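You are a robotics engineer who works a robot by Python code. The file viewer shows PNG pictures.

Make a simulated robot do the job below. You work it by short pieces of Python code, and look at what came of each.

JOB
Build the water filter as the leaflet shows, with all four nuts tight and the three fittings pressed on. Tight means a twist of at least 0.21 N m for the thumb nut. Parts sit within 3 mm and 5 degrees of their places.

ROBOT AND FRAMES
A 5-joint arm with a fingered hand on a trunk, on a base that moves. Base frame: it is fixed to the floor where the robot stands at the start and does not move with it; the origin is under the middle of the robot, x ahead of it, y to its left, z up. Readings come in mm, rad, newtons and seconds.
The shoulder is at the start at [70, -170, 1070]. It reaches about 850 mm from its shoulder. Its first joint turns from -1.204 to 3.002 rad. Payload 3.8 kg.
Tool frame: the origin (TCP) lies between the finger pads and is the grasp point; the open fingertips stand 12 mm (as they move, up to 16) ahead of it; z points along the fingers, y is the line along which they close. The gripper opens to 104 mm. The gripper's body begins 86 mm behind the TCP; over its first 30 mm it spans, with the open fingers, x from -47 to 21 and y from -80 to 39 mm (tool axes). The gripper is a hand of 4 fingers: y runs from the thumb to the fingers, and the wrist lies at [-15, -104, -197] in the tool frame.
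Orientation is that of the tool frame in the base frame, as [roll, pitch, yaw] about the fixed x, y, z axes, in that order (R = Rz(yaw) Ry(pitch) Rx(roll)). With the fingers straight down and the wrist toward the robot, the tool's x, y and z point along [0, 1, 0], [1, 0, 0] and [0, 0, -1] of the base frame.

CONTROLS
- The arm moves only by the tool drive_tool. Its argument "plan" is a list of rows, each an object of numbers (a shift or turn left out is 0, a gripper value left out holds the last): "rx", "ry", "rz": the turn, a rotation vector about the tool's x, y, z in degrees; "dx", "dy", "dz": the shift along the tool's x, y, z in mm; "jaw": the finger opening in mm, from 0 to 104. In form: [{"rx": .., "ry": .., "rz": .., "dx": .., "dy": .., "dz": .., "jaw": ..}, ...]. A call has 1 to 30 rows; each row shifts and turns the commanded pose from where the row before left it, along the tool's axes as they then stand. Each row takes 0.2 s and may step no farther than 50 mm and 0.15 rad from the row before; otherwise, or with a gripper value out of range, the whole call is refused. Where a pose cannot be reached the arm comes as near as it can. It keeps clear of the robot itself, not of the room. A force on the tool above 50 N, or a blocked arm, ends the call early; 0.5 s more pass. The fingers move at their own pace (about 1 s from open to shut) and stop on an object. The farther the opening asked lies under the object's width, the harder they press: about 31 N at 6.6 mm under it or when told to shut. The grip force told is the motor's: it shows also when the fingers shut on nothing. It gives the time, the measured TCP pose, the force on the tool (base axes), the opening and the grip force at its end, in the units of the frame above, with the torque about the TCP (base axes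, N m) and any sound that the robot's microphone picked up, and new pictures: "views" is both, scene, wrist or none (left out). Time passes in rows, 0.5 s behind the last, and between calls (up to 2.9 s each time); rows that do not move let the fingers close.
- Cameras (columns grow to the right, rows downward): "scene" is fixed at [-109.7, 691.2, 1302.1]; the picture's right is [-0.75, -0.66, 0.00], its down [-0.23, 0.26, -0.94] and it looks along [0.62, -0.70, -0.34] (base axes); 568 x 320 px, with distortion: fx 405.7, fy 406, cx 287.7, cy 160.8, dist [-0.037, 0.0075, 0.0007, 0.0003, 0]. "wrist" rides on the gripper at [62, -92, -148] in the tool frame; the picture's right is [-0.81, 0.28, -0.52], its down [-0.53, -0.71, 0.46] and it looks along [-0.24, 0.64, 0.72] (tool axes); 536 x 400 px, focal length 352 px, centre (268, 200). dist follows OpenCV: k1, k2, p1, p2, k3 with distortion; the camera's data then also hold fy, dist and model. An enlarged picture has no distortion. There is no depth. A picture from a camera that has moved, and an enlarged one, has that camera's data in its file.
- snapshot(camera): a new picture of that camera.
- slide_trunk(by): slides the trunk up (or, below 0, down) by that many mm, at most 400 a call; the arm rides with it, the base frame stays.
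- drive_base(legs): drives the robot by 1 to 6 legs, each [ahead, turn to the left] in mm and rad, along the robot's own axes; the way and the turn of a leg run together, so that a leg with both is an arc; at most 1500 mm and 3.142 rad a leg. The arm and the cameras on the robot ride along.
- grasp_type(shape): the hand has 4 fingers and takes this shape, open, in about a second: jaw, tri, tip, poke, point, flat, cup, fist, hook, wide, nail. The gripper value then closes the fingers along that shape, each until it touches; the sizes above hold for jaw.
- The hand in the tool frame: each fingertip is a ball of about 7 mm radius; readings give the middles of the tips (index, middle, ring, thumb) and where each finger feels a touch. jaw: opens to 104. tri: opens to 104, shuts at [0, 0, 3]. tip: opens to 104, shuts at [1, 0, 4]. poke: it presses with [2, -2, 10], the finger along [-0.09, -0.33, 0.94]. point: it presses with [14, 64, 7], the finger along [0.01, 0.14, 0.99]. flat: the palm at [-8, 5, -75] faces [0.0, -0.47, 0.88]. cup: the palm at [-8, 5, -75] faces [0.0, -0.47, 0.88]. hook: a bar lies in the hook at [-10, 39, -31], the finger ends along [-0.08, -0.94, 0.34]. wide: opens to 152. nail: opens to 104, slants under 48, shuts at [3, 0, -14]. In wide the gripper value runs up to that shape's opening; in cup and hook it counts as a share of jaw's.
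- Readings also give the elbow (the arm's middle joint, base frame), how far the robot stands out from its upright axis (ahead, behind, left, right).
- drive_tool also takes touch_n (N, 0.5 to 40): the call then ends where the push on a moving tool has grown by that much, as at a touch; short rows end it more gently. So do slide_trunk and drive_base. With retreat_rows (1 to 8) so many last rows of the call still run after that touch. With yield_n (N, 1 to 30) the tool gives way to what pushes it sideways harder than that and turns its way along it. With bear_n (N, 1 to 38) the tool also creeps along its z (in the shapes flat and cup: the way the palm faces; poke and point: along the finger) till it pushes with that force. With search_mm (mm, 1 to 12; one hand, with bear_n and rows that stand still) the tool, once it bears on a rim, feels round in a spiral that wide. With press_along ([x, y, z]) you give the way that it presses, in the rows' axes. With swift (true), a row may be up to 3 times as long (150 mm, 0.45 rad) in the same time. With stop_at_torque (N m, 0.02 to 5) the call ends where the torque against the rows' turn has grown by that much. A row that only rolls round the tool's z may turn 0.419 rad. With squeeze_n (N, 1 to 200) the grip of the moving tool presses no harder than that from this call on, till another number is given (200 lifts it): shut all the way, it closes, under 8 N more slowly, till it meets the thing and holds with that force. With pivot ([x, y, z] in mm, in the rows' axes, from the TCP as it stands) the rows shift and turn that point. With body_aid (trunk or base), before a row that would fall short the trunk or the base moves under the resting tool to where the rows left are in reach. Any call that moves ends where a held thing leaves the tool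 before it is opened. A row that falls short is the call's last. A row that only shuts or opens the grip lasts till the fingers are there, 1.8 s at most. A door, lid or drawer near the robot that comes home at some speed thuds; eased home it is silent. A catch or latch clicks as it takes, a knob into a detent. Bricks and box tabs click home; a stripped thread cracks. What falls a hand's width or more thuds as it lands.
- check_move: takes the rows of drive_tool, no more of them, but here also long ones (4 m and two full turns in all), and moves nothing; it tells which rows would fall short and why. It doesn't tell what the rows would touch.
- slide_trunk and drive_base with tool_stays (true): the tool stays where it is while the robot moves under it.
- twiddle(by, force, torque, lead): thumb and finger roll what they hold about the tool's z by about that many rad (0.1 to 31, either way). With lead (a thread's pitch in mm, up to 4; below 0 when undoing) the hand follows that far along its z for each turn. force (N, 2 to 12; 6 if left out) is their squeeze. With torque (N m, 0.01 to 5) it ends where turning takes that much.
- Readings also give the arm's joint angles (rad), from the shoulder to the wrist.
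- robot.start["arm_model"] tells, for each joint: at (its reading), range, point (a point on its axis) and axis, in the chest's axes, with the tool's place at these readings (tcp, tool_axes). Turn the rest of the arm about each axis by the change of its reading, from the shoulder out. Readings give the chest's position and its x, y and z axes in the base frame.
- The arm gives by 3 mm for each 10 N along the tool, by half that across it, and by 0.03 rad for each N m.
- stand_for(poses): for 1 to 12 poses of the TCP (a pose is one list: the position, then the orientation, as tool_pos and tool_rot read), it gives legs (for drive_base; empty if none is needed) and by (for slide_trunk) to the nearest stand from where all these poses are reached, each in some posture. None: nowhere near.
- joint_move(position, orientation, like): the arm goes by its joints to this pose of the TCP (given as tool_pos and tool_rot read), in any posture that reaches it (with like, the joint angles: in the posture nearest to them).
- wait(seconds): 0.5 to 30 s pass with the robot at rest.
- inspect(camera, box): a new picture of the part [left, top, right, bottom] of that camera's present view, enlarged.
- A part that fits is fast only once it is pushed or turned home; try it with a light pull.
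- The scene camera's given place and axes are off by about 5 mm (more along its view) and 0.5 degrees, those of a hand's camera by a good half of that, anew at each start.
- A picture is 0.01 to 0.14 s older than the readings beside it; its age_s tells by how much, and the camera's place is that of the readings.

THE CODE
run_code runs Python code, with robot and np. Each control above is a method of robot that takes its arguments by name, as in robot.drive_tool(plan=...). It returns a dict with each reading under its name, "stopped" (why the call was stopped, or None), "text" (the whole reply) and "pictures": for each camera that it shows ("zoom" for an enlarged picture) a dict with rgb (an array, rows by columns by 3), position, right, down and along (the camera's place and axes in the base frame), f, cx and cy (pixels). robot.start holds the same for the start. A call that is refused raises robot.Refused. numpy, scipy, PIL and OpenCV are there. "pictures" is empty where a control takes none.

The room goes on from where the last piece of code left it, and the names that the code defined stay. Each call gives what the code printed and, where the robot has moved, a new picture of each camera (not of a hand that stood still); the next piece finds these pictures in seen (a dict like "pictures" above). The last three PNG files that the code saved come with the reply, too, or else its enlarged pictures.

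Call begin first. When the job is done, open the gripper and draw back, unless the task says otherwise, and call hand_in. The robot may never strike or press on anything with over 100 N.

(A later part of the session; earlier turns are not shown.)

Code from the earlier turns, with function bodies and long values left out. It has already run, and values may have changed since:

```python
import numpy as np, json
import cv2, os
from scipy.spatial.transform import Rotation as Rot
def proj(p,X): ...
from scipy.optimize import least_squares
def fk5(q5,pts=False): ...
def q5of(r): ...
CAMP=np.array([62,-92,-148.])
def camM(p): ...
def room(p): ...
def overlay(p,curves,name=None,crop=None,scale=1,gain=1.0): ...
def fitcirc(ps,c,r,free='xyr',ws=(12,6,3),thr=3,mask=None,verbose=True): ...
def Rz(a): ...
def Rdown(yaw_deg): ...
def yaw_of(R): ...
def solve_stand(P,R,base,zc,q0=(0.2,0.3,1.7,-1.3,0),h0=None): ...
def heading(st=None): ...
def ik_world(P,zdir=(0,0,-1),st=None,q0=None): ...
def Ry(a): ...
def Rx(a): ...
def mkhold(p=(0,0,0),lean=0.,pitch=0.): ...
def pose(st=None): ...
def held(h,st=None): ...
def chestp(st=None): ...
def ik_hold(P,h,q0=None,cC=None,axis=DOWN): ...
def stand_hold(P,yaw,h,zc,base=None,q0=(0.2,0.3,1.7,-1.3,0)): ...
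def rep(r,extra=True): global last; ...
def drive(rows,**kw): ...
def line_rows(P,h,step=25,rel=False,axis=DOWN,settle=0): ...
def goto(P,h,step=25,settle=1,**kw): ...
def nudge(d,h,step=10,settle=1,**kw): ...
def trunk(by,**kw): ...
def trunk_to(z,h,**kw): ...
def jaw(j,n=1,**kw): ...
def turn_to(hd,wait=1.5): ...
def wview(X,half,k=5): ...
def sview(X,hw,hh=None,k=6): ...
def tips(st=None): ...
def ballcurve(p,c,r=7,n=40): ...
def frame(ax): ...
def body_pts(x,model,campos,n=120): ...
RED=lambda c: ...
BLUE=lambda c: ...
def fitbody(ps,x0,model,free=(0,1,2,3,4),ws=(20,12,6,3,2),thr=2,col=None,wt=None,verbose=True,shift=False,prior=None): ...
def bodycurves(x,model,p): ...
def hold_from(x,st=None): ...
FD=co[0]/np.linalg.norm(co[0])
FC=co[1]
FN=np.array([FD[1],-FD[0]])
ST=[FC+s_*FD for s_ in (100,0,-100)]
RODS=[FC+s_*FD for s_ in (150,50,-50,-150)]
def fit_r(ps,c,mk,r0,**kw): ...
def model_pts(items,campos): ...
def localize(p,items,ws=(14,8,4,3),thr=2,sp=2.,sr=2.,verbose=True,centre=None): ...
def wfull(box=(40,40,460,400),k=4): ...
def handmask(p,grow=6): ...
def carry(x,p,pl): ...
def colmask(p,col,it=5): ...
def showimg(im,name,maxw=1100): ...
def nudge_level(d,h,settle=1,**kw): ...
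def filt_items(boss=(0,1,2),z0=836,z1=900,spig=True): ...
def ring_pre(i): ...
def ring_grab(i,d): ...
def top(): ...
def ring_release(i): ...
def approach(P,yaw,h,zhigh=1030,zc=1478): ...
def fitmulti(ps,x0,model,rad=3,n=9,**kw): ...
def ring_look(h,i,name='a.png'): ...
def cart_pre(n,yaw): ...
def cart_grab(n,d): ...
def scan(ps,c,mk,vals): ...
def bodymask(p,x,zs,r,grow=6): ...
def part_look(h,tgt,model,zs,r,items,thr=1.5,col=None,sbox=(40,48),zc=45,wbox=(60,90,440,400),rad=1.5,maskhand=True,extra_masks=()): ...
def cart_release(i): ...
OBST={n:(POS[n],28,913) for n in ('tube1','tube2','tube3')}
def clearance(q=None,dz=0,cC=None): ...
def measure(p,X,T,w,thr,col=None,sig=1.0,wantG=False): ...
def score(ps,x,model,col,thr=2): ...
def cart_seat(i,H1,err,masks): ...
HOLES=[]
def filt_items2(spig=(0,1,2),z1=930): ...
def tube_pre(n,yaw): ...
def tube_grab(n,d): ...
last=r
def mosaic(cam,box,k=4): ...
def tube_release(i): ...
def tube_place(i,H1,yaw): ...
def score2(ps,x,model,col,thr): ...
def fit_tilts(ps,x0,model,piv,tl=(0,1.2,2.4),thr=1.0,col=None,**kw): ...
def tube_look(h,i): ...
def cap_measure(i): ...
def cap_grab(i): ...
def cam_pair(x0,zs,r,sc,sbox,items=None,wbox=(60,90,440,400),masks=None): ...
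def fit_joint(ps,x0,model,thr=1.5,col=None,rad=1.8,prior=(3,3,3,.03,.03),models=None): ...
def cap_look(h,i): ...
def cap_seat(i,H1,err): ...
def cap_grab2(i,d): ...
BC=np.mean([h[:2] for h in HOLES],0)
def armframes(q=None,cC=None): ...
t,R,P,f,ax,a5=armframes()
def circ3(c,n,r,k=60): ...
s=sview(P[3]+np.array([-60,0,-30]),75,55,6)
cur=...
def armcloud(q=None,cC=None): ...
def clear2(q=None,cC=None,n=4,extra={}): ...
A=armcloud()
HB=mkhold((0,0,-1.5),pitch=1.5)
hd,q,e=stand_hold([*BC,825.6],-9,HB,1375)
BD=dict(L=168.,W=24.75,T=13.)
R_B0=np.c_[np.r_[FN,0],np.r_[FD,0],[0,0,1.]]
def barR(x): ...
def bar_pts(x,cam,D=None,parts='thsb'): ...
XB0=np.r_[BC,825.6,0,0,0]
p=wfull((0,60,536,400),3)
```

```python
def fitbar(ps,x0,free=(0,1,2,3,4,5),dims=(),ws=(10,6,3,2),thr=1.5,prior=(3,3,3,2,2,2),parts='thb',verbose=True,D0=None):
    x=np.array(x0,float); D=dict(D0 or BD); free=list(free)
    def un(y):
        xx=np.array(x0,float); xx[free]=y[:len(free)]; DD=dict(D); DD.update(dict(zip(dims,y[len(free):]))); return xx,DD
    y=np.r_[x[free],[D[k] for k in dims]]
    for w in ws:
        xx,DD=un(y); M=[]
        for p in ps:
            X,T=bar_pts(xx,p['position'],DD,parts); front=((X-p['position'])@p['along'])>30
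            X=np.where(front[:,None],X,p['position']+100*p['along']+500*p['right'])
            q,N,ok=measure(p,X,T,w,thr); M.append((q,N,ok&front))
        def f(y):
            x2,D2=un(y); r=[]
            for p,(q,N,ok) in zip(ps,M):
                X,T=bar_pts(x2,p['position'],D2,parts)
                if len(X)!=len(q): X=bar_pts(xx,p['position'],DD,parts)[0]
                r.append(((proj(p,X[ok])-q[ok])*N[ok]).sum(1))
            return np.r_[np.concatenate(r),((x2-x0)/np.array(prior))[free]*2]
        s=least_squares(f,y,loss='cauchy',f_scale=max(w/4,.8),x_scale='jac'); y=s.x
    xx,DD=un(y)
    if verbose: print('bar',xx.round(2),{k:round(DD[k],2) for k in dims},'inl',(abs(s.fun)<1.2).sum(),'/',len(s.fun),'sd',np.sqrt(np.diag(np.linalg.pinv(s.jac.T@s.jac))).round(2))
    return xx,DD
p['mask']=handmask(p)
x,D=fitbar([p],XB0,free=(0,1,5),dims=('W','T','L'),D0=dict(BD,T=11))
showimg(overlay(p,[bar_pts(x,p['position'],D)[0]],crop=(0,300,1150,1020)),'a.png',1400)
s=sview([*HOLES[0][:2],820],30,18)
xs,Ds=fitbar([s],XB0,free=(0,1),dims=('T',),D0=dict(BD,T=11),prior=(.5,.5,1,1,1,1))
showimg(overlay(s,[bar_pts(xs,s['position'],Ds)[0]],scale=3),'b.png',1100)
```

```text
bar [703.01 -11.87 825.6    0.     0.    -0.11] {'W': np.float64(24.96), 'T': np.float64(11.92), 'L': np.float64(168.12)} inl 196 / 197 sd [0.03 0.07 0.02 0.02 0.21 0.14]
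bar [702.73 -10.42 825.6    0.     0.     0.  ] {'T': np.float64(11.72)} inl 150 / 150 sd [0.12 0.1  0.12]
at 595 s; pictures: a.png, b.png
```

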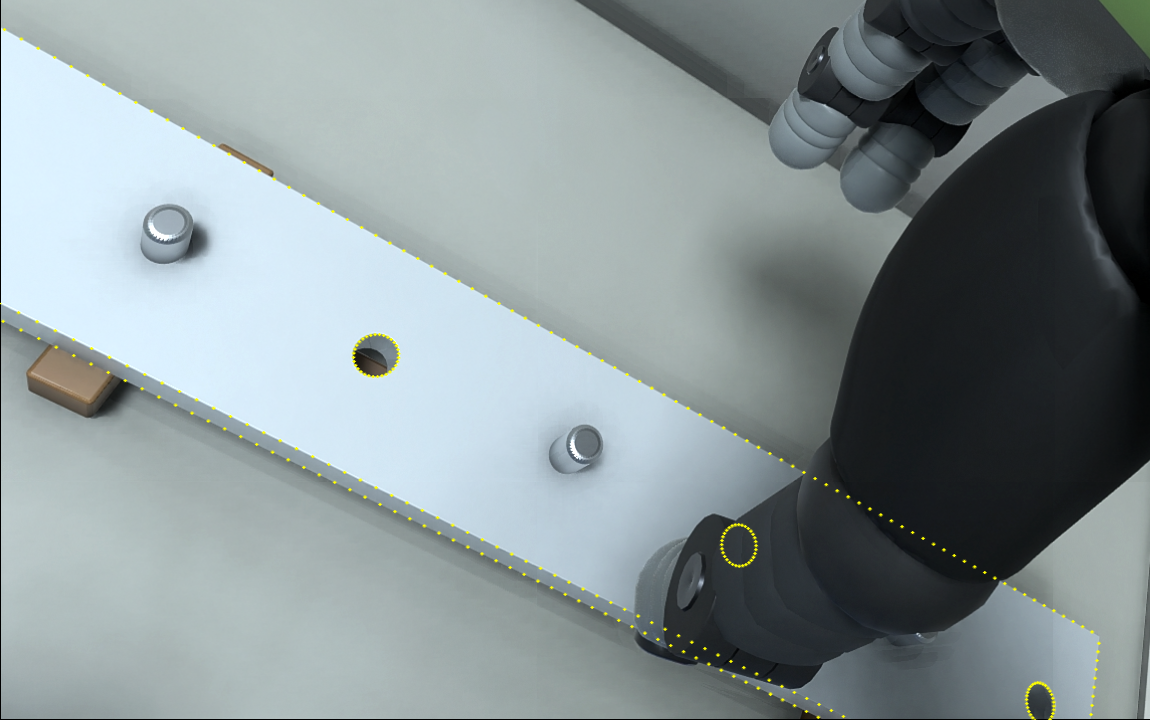

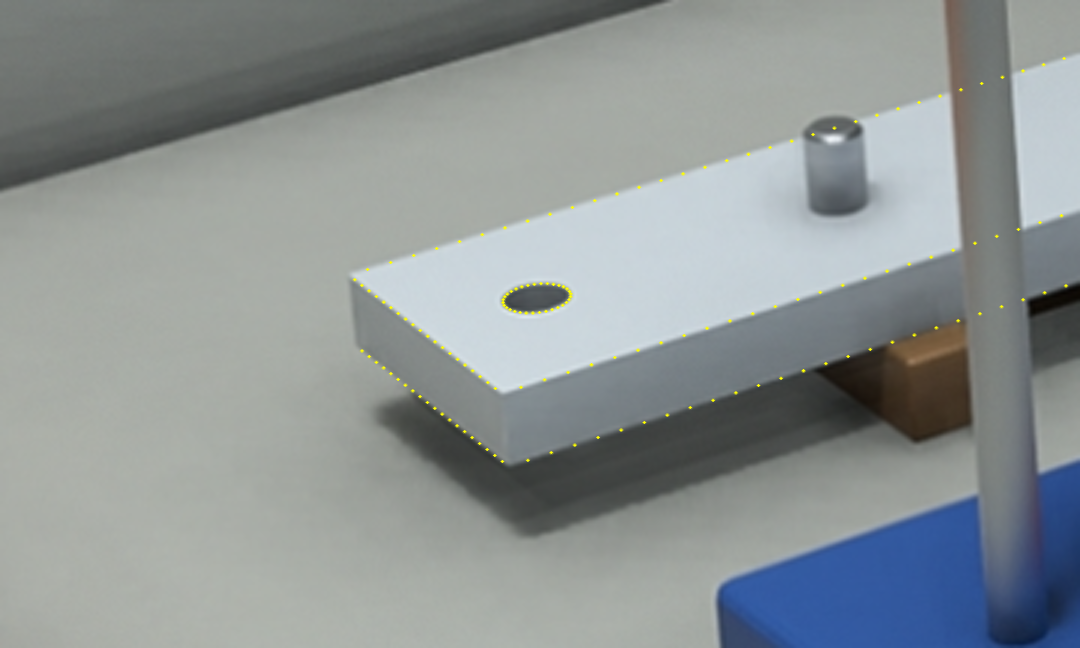

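```python
BD=dict(L=168.,W=25.,T=12.)
HB=mkhold((0,-1.0,-2.3),pitch=1.0)
def bar_rel(p=None):
    p=p or wfull((0,60,536,400),3); p['mask']=handmask(p)
    x,D=fitbar([p],XB0,free=(0,1,2,5),prior=(3,3,1,2,2,1))
    d=x[:3]-held(HB); t,R=pose(); print('to bar',d.round(2),'yaw tool',round(yaw_of(R),2),'bar yaw',round(np.degrees(np.arctan2(FN[1],FN[0]))+x[5],2),'axis',np.degrees((R@HB['v'])[:2]).round(2))
    showimg(overlay(p,[bar_pts(x,p['position'])[0]]),'a.png',1200); return d
d=x[:3]-held(HB); print(d)
nudge_level([d[0],d[1],0],HB)
trunk(825.6+32-held(HB)[2],touch_n=4)
d=bar_rel(); print(clear2())
s=sview([610,10,1000],55,45); showimg(overlay(s,[],gain=1.5),'b.png',1000)
```

```text
[  -0.97     2.379 -103.428]
t=595.8 pos=[702.8, -11.0, 927.7] yaw=-8.8 zc=1476.7 F=[-0.6, 0.1, -0.5] M=[0.02, 0.04, 0.01] op=72.1 g=0.2  
t=600.7 pos=[703.5, -9.3, 855.8] yaw=-8.8 zc=1406.0 F=[-0.3, -0.3, 0.4] M=[0.0, 0.02, -0.01] op=72.1 g=0.0  
bar [703.16 -10.01 826.55   0.     0.    -0.05] {} inl 189 / 198 sd [0.05 0.07 0.11 0.02]
to bar [  0.62  -0.86 -31.56] yaw tool -8.76 bar yaw -9.01 axis [ 0.09 -0.13]
[(26.3, 'rod2', 'cam'), (27.6, 'cap1', 'flange'), (33.9, 'cap1', 'body'), (38.4, 'rod2', 'wrist')]
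at 601 s; pictures: scene, wrist, a.png, b.png
```

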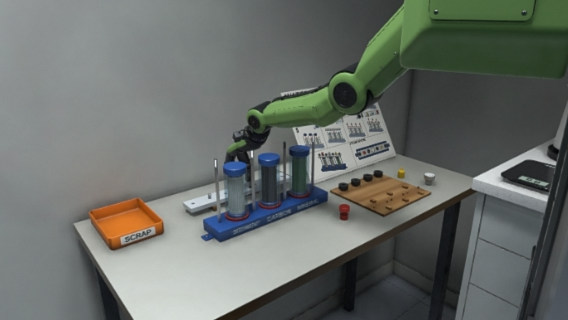

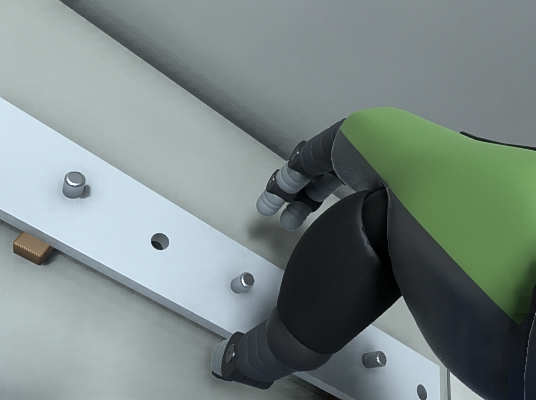

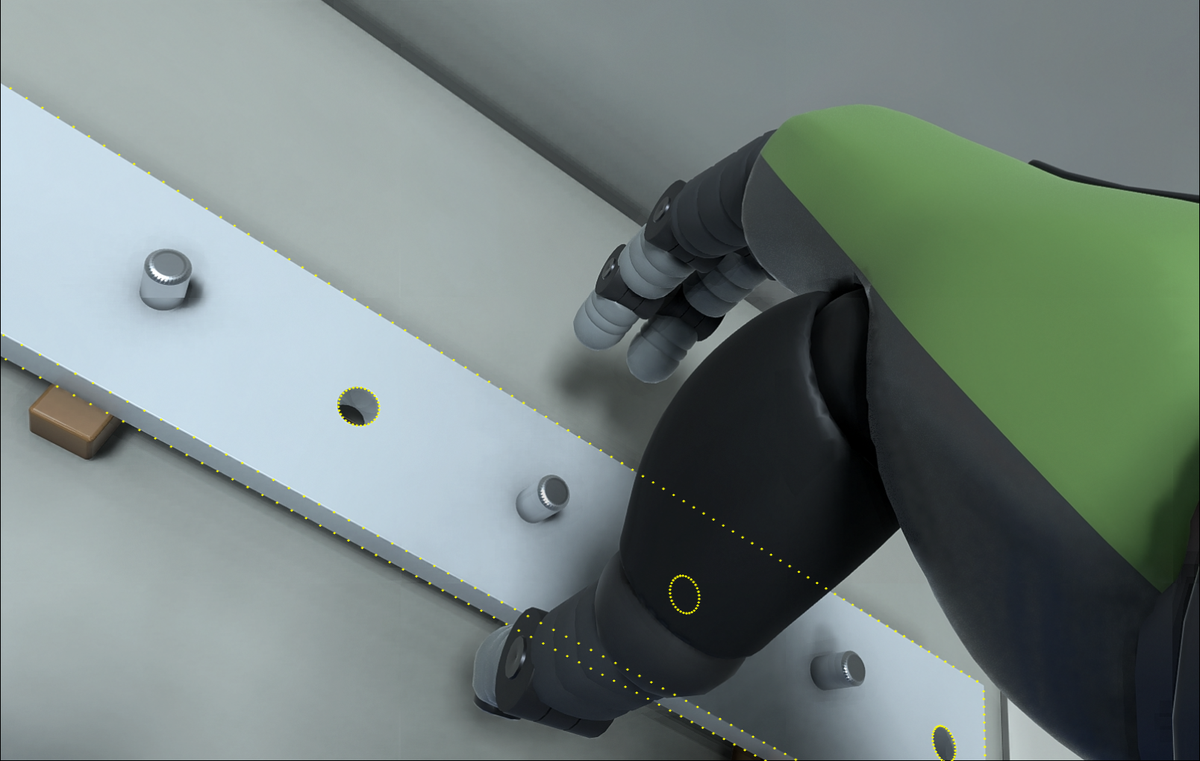

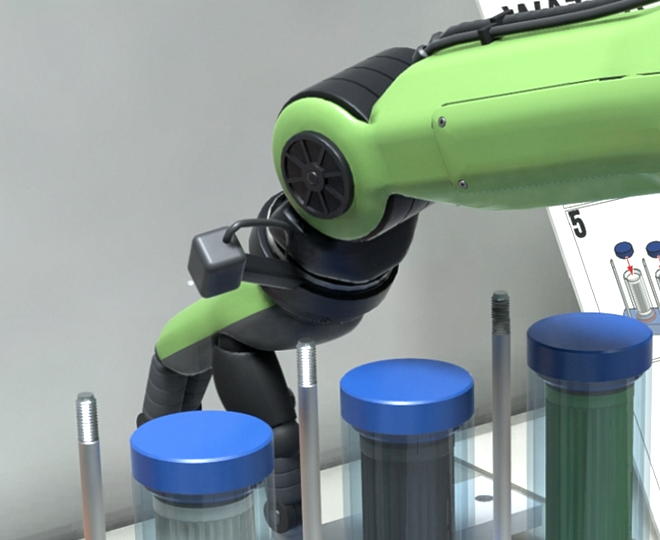

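```python
r=trunk(d[2]+1.0,touch_n=3)
d=bar_rel(); print(clear2(), tips())
s=sview([610,10,975],55,45); showimg(overlay(s,[],gain=1.5),'b.png',1000)
```

```text
t=603.1 pos=[704.4, -9.4, 825.6] yaw=-8.8 zc=1375.0 F=[-0.8, 0.9, -0.6] M=[0.0, 0.0, -0.03] op=72.1 g=0.2  
bar [703.33  -9.7  826.41   0.     0.    -0.05] {} inl 160 / 166 sd [0.06 0.06 0.12 0.02]
to bar [-0.12 -0.44 -1.5 ] yaw tool -8.75 bar yaw -9.0 axis [ 0.11 -0.02]
[(10.3, 'cap1', 'flange'), (13.3, 'cap0', 'cam'), (19.1, 'rod3', 'forearm'), (20.4, 'cap1', 'wrist')] [[748.451  -6.673 820.327]
 [745.087 -25.278 820.735]
 [694.321 -33.851 880.804]
 [660.832  -2.286 823.188]]
at 603 s; pictures: scene, wrist, a.png, b.png
```

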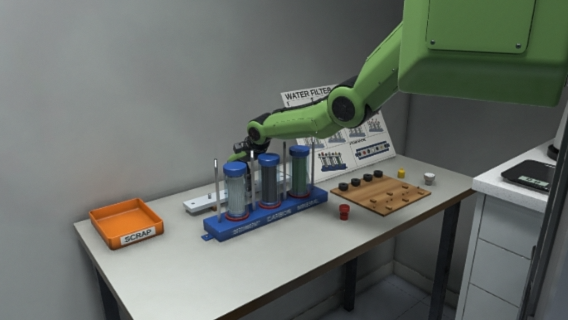

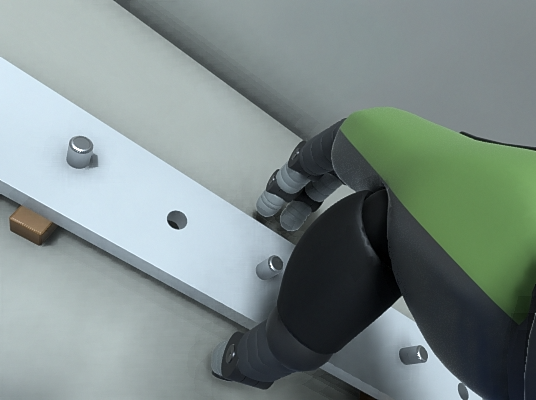

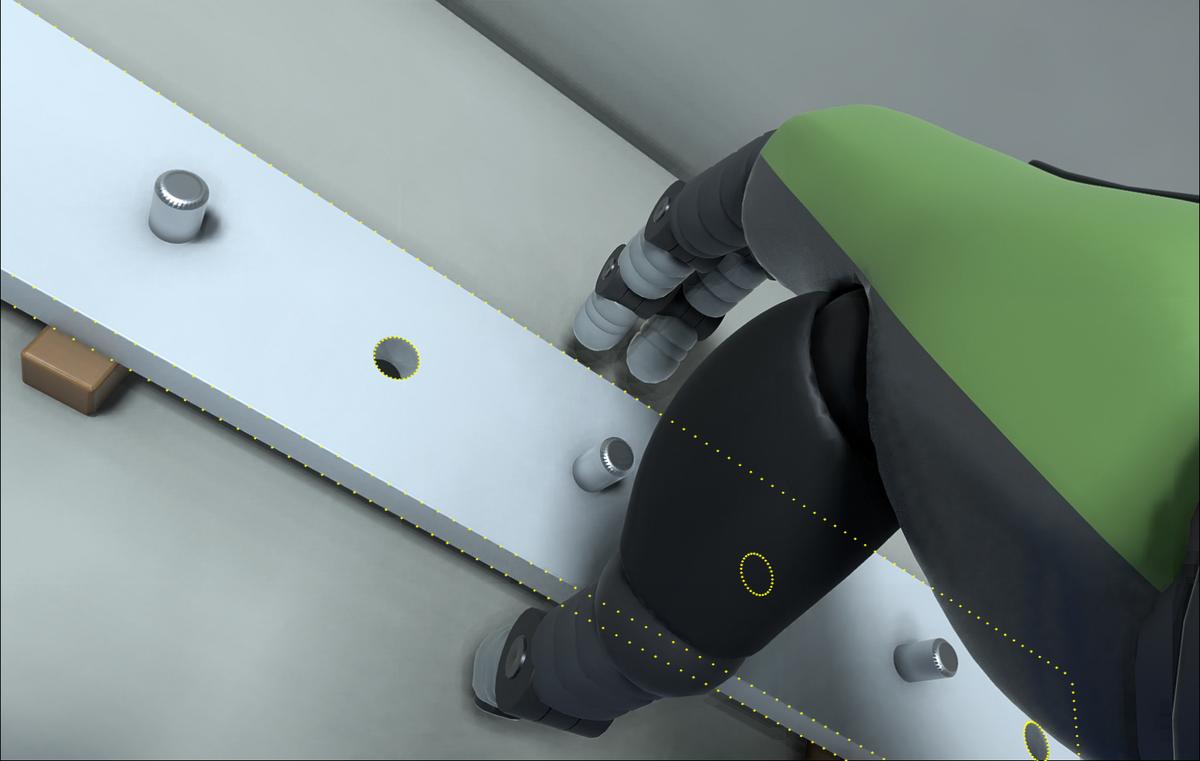

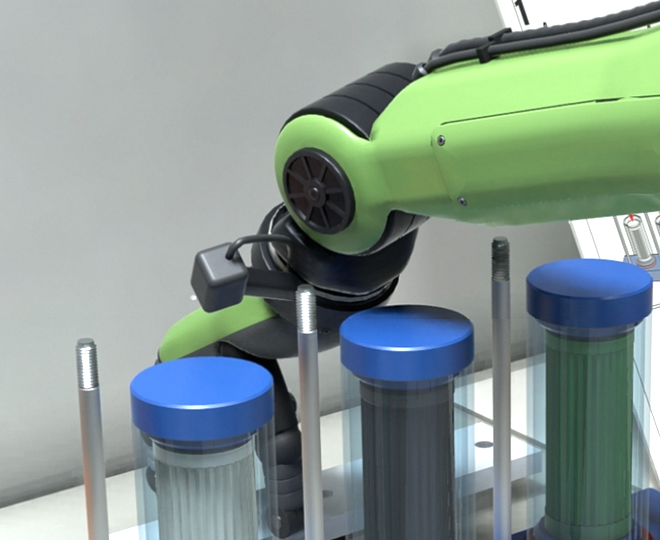

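```python
r=trunk(-2.2,touch_n=3)
d=bar_rel(); print(tips())
if d[2]<-1.0: r=trunk(d[2],touch_n=3); d=bar_rel(); print(tips())
```

```text
t=603.8 pos=[703.3, -10.5, 822.5] yaw=-8.8 zc=1373.4 F=[0.4, -0.4, 0.0] M=[0.0, 0.0, 0.02] op=72.1 g=0.0  
bar [703.3  -10.88 825.68   0.     0.     0.  ] {} inl 153 / 158 sd [0.04 0.07 0.09 0.02]
to bar [ 0.96 -0.53  0.87] yaw tool -8.76 bar yaw -8.95 axis [ 0.09 -0.13]
[[747.35   -7.783 817.208]
 [743.985 -26.387 817.654]
 [693.238 -34.842 877.755]
 [659.731  -3.391 820.087]]
at 604 s; pictures: scene, wrist, a.png
```

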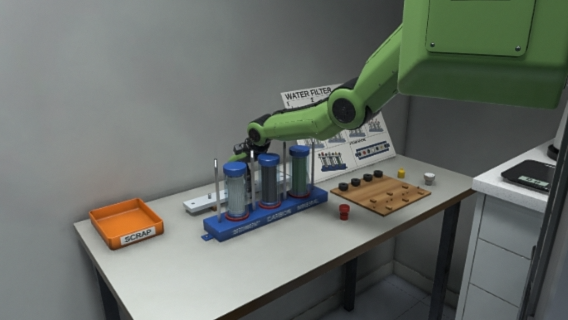

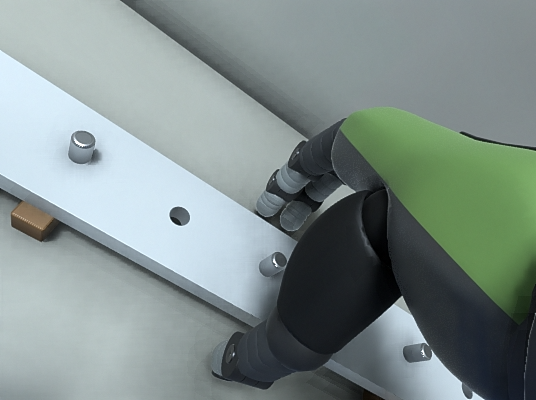

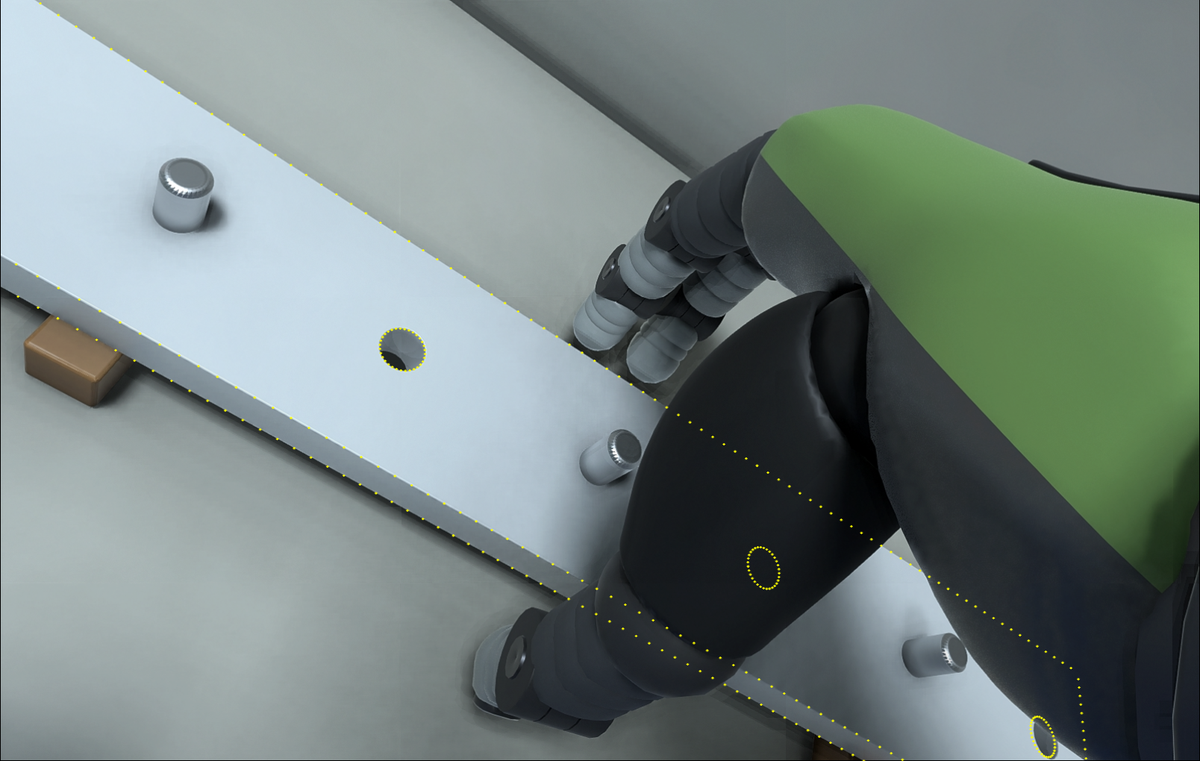

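```python
rep(robot.wait(seconds=1.5))
jaw(30,n=2,squeeze_n=5); jaw(30,n=2,squeeze_n=20)
def bar_hold(x0=None,name='a.png'):
    """pose of the held bar from the wrist camera alone"""
    p=wfull((0,20,536,400),3); p['mask']=handmask(p); t,R=pose()
    if x0 is None: x0=bar_from(BH)
    x,_=fitbar([p],x0,ws=(14,8,4,3,2),prior=(4,4,4,3,3,3))
    showimg(overlay(p,[bar_pts(x,p['position'])[0]]),name,1200)
    B=dict(p=R.T@(x[:3]-t),R=R.T@barR(x)); B['v']=-B['R'][:,2]
    print('hold p',B['p'].round(2),'v deg',np.degrees(B['v'][:2]).round(2),'yaw in hand',np.degrees(np.arctan2(B['R'][0,0],B['R'][1,0])).round(2))
    return B,x,p
def bar_from(B,st=None):
    t,R=pose(st); return np.r_[t+R@B['p'],np.degrees(Rot.from_matrix(R@B['R']@R_B0.T).as_rotvec())]
BH,x,p=bar_hold(np.r_[703.3,-10.9,825.6,0,0,0],'b.png')
trunk(12,touch_n=15)
rep(robot.wait(seconds=1.5))
BH,x,p=bar_hold()
```

```text
t=605.3 pos=[703.3, -10.3, 822.6] yaw=-8.8 zc=1373.3 F=[0.3, 0.0, 0.0] M=[0.01, -0.01, 0.02] op=72.1 g=0.2 {'mean force': [0.07, 0.06, -0.12]} 
t=606.8 pos=[703.3, -10.3, 822.4] yaw=-8.8 zc=1373.3 F=[-0.1, 0.8, 0.6] M=[-0.03, 0.0, 0.01] op=45.5 g=4.5 {'mean force': [0.0, 0.13, 0.05], 'touch': [[8.2, 23.3, 3.1], [-7.6, 23.0, 4.2], None, [-0.3, -26.1, 2.9]]} 
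t=607.6 pos=[703.3, -10.4, 822.2] yaw=-8.8 zc=1373.3 F=[0.3, -0.5, 0.1] M=[-0.01, 0.02, -0.06] op=42.5 g=20.3 {'mean force': [0.2, -0.09, 0.45], 'touch': [[9.1, 23.3, 3.9], [-8.2, 23.6, 2.5], None, [-0.3, -26.1, 2.7]]} 
bar [701.72 -10.79 825.65  -0.23  -0.18  -0.02] {} inl 162 / 162 sd [0.06 0.07 0.13 0.07 0.14 0.03]
hold p [-0.63 -1.56 -3.43] v deg [-0.2  1.1] yaw in hand -0.22
t=609.0 pos=[703.9, -10.7, 833.1] yaw=-8.8 zc=1381.9 F=[-0.1, -0.4, -2.5] M=[0.02, 0.02, 0.02] op=41.3 g=19.6 {'touch': [[8.6, 24.3, 4.1], [-7.7, 24.0, 4.2], None, [0.0, -25.9, 2.8]]} 
t=610.5 pos=[704.1, -11.2, 833.3] yaw=-8.8 zc=1381.9 F=[-0.4, 0.2, -3.2] M=[0.02, 0.01, -0.01] op=41.0 g=20.3 {'mean force': [-0.12, -0.02, -2.21], 'touch': [[8.4, 24.0, 4.4], [-7.2, 24.0, 3.8], None, [-0.4, -27.1, 2.9]]} 
bar [702.8  -11.33 836.56  -0.2   -0.03   0.13] {} inl 164 / 164 sd [0.06 0.08 0.12 0.07 0.14 0.03]
hold p [-0.33 -1.32 -3.24] v deg [-0.08  0.95] yaw in hand -0.07
at 611 s; pictures: scene, wrist, b.png, a.png
```

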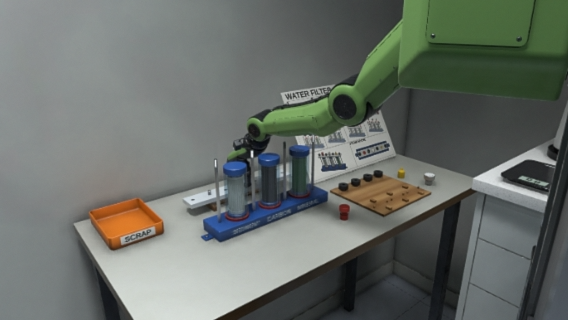

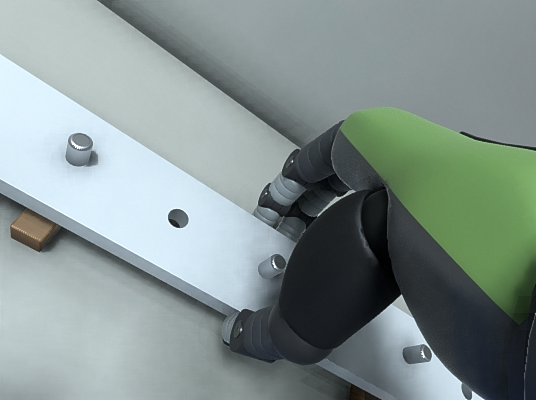

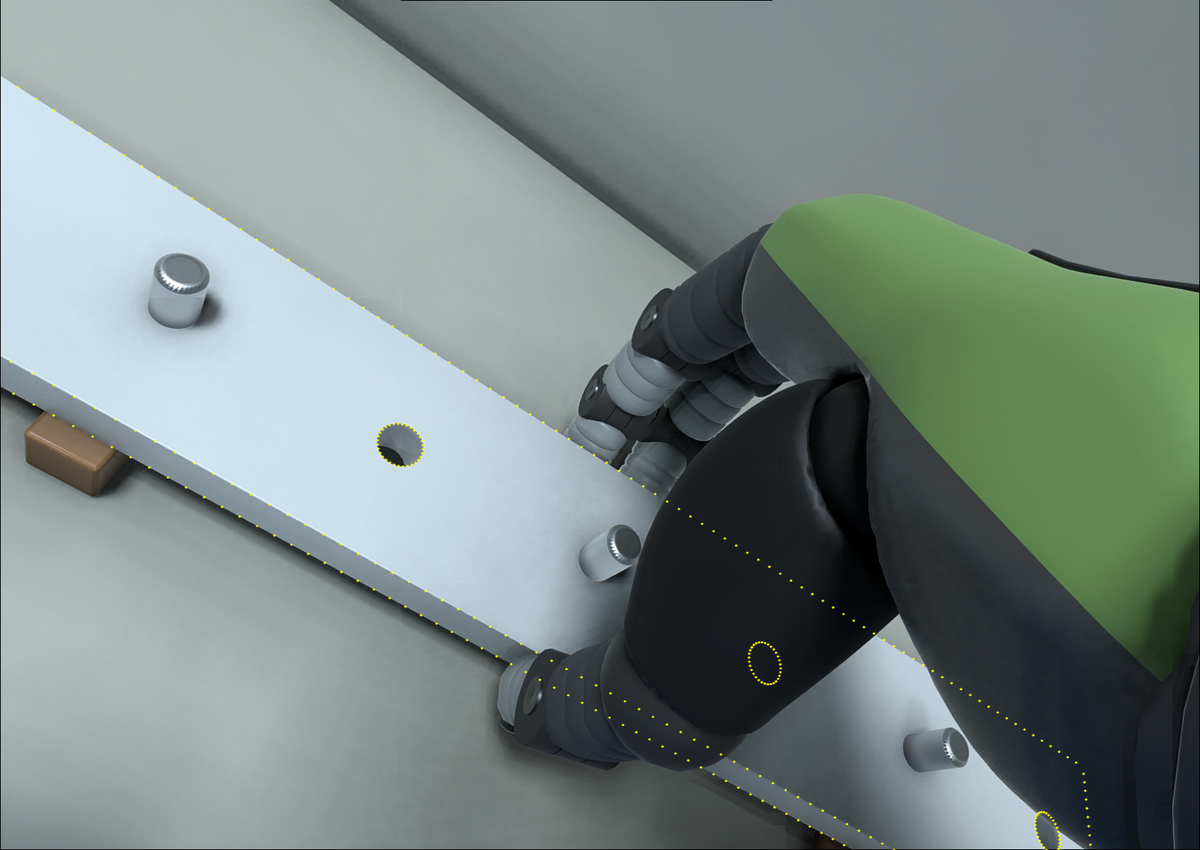

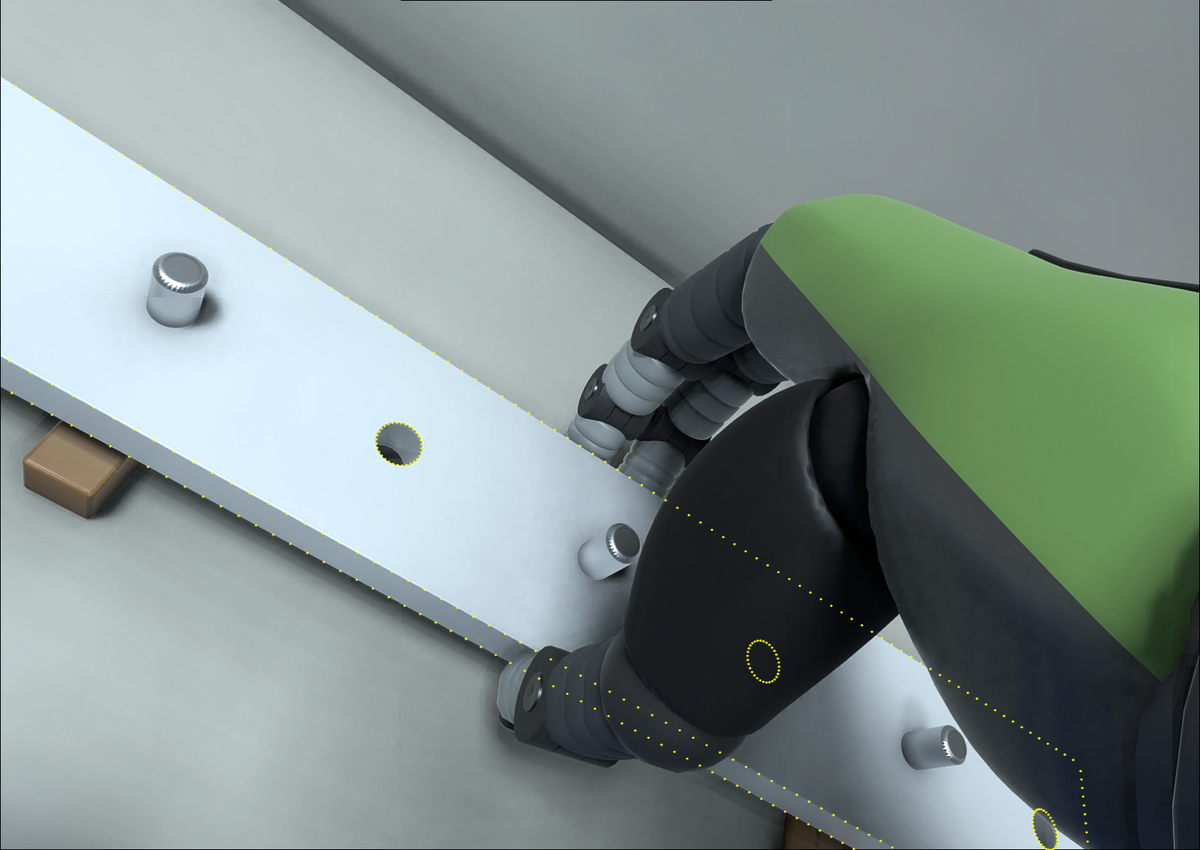

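```python
BARON=True
trunk(1478-chestp()[0][2],touch_n=8)
nudge([0,0,1040-held(BH)[2]],BH,step=12)
BH,x,p=bar_hold()
FYAW=np.degrees(np.arctan2(FN[1],FN[0]))
def baryaw(R,B): v=R@B['R'][:,0]; return np.degrees(np.arctan2(v[1],v[0]))
c,C=chestp()
for zc in (1480,1460,1440,1420,1400,1380):
    q,e,t,R=ik_hold([*FC,1008],BH,q0=np.array([.13,.25,1.8,-1.3,.4]),cC=(np.r_[c[:2],zc],C)); print(zc,round(baryaw(R,BH)-FYAW,2),q,e.round(2),clear2(q,(np.r_[c[:2],zc-33],C),2))
```

```text
t=617.0 pos=[703.6, -10.3, 929.5] yaw=-8.8 zc=1479.4 F=[0.6, 0.5, -2.4] M=[-0.01, 0.0, 0.02] op=40.5 g=19.9 {'touch': [[9.0, 24.2, 3.6], [-8.8, 23.6, 3.8], None, [-0.5, -26.1, 2.5]]} 
t=619.4 pos=[704.1, -9.9, 1036.3] yaw=-11.8 zc=1479.2 F=[-0.6, 0.4, -2.3] M=[-0.03, 0.01, -0.03] op=39.9 g=20.6 {'touch': [[9.8, 24.6, 4.5], [-9.5, 24.1, 4.1], None, [0.1, -25.7, 2.9]]} 
bar [ 702.5   -10.32 1038.97    0.7    -0.31   -3.1 ] {} inl 168 / 171 sd [0.06 0.07 0.13 0.07 0.14 0.03]
hold p [-0.74 -1.51 -2.65] v deg [0.86 0.9 ] yaw in hand -0.21
1480 2.05 [ 0.137  0.21   1.712 -1.253  0.332] 0.0 [(78.4, 'rod3', 'body'), (112.0, 'rod3', 'flange')]
1460 1.32 [ 0.15   0.216  1.766 -1.323  0.343] 0.0 [(78.1, 'rod3', 'body'), (112.3, 'rod3', 'flange')]
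1440 0.57 [ 0.167  0.222  1.817 -1.393  0.353] 0.0 [(77.8, 'rod3', 'body'), (112.7, 'rod3', 'flange')]
1420 -0.18 [ 0.188  0.228  1.863 -1.463  0.361] 0.0 [(77.4, 'rod3', 'body'), (113.0, 'rod3', 'flange')]
1400 -0.92 [ 0.213  0.233  1.906 -1.532  0.368] 0.0 [(77.1, 'rod3', 'body'), (113.4, 'rod3', 'flange')]
1380 -1.64 [ 0.242  0.238  1.944 -1.602  0.374] 0.0 [(76.8, 'rod3', 'body'), (113.7, 'rod3', 'flange')]
at 619 s; pictures: scene, wrist, a.png
```

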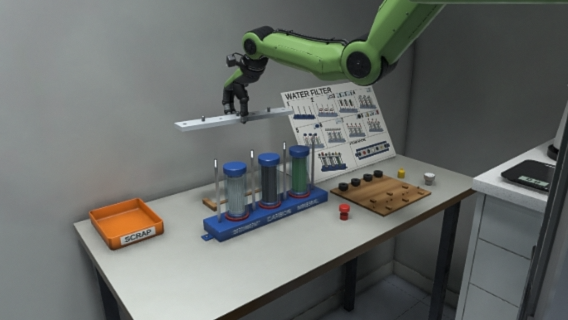

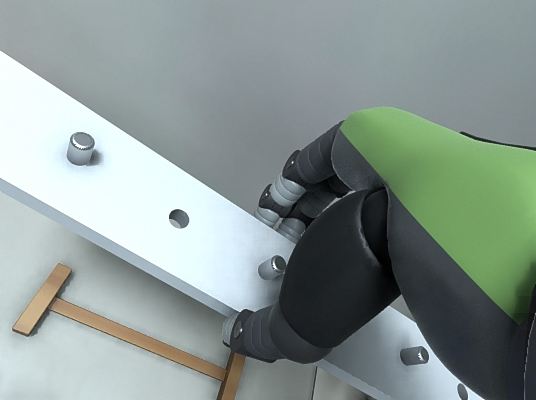

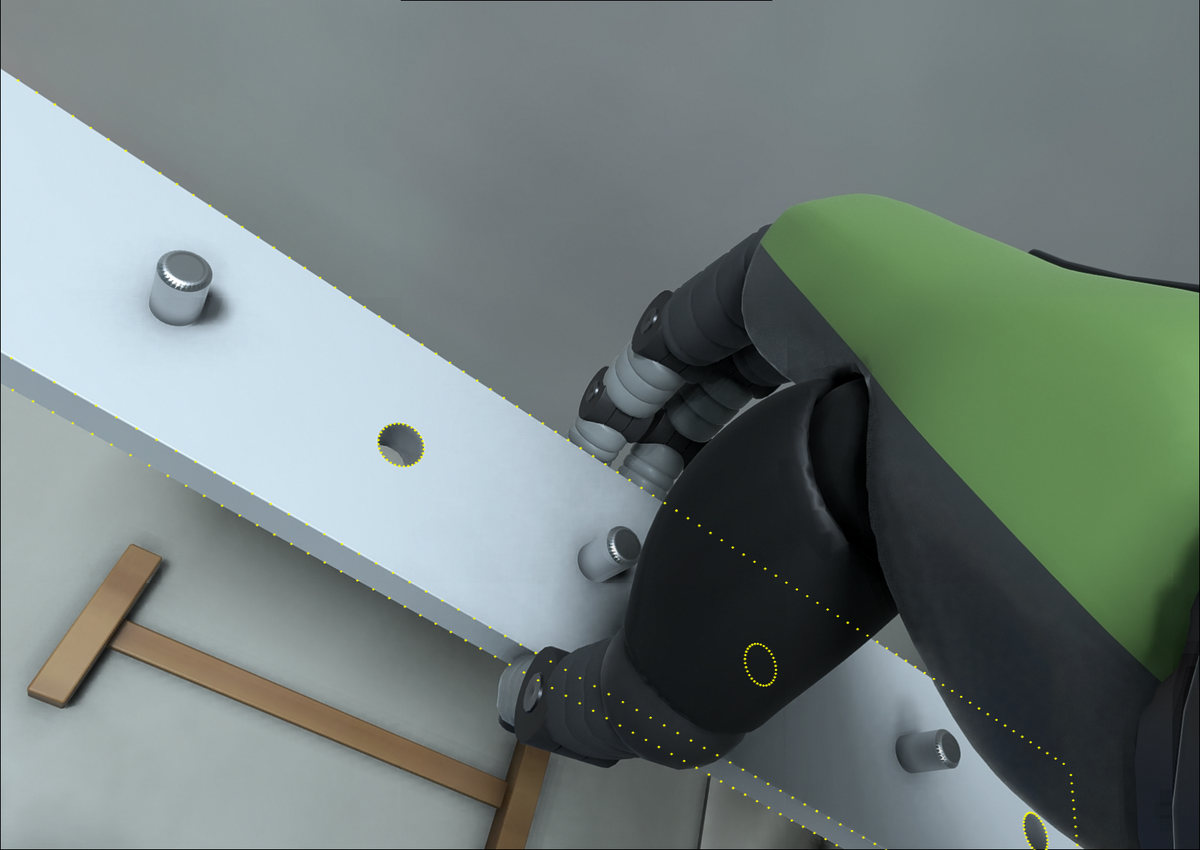

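```python
goto([*FC,chestp()[0][2]-417],BH,step=12)
trunk_to(1016,BH,touch_n=3)
def polymask(p,X,grow=4):
    uv=proj(p,X); m=np.zeros(p['rgb'].shape[:2],np.uint8); cv2.fillConvexPoly(m,cv2.convexHull(np.clip(uv,-2e4,2e4).astype(np.int32)),1)
    return cv2.dilate(m,np.ones((2*grow+1,2*grow+1),np.uint8))>0
def barbox(x,L=168):
    R=barR(x); return np.array([x[:3]+R@[a,b,c] for a in (-25,25) for b in (-L,L) for c in (0,-12)])
CAPM=[(np.r_[s_,949.5,0,0],(-120,14),29) for s_ in ST]
def bar_look(B):
    B,x,p=bar_hold(bar_from(B),'c.png')
    s=sview([*FC,960],62,62)
    pm=dict(p); pm['mask']=handmask(p)|polymask(p,barbox(x)); sm=dict(s); sm['mask']=polymask(s,barbox(x))
    for xx,zz,rr in CAPM: pm['mask']|=bodymask(p,xx,zz,rr); sm['mask']|=bodymask(s,xx,zz,rr,3)
    items=filt_items2((),z1=970)
    pl=localize(pm,items,sr=0.1); sl=localize(sm,items,ws=(6,4,3),sr=0.05)
    pl['mask']=handmask(p); sl.pop('mask')
    D=camM(pl)@camM(p).T; x2=np.r_[pl['position']+D@(x[:3]-p['position']),np.degrees(Rot.from_matrix(D@barR(x)@R_B0.T).as_rotvec())]
    print('wrist only',x2.round(2))
    x3,_=fitbar([pl,sl],x2,ws=(8,4,3,2))
    for nm,xx in (('wrist',x2),('both',x3)):
        R=barR(xx); print(nm,'hole bottoms - rods (FN,FD,z):',[np.r_[(h[:2]-r_)@FN,(h[:2]-r_)@FD,h[2]-991.4].round(1).tolist() for h,r_ in zip([xx[:3]+R@[0,v,-12] for v in (150,50,-50,-150)],RODS)])
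    showimg(overlay(pl,[bar_pts(x3,pl['position'])[0],pl['X']]),'a.png',1200)
    showimg(overlay(sl,[bar_pts(x3,sl['position'])[0],sl['X']],scale=2,gain=1.1),'b.png',1400)
    return B,x2,x3,pl,sl
BH,x2,x3,pl,sl=bar_look(BH)
```

```text
t=622.2 pos=[564.8, 11.6, 1060.6] yaw=-9.0 zc=1479.3 F=[0.5, 0.6, -1.8] M=[-0.03, -0.03, -0.01] op=39.9 g=20.7 {'touch': [[8.8, 23.3, 3.3], [-8.9, 24.6, 4.5], None, [-0.1, -25.5, 3.2]]} 
t=625.6 pos=[565.5, 11.8, 1013.5] yaw=-8.9 zc=1432.8 F=[0.3, -0.1, -2.5] M=[-0.02, -0.02, 0.03] op=40.2 g=19.8 {'touch': [[8.5, 23.9, 3.7], [-8.1, 24.0, 4.1], None, [1.1, -26.0, 3.0]]} 
bar [ 564.11   11.56 1016.18    0.23    0.24   -0.54] {} inl 168 / 172 sd [0.07 0.07 0.13 0.07 0.14 0.03]
hold p [-0.49 -1.37 -2.65] v deg [1.   0.63] yaw in hand -0.62
loc [ 0.7  -0.35 -0.3   0.   -0.   -0.  ] inl 60 / 61 sd [0.3  0.11 1.18 0.05 0.05 0.05]
loc [ 0.86 -0.74 -0.1  -0.    0.    0.  ] inl 344 / 357 sd [0.22 0.22 0.14 0.03 0.03 0.03]
wrist only [ 564.81   11.21 1015.87    0.23    0.24   -0.54]
bar [ 564.3    11.42 1017.03    0.63    0.8    -0.3 ] {} inl 498 / 593 sd [0.03 0.05 0.04 0.03 0.09 0.02]
wrist hole bottoms - rods (FN,FD,z): [[1.6, -0.1, 13.0], [0.6, -0.1, 12.6], [-0.3, -0.1, 12.3], [-1.2, -0.1, 12.0]]
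both hole bottoms - rods (FN,FD,z): [[0.3, 0.1, 14.9], [-0.2, 0.1, 14.1], [-0.8, 0.1, 13.2], [-1.3, 0.1, 12.3]]
at 626 s; pictures: scene, wrist, c.png, a.png, b.png
```

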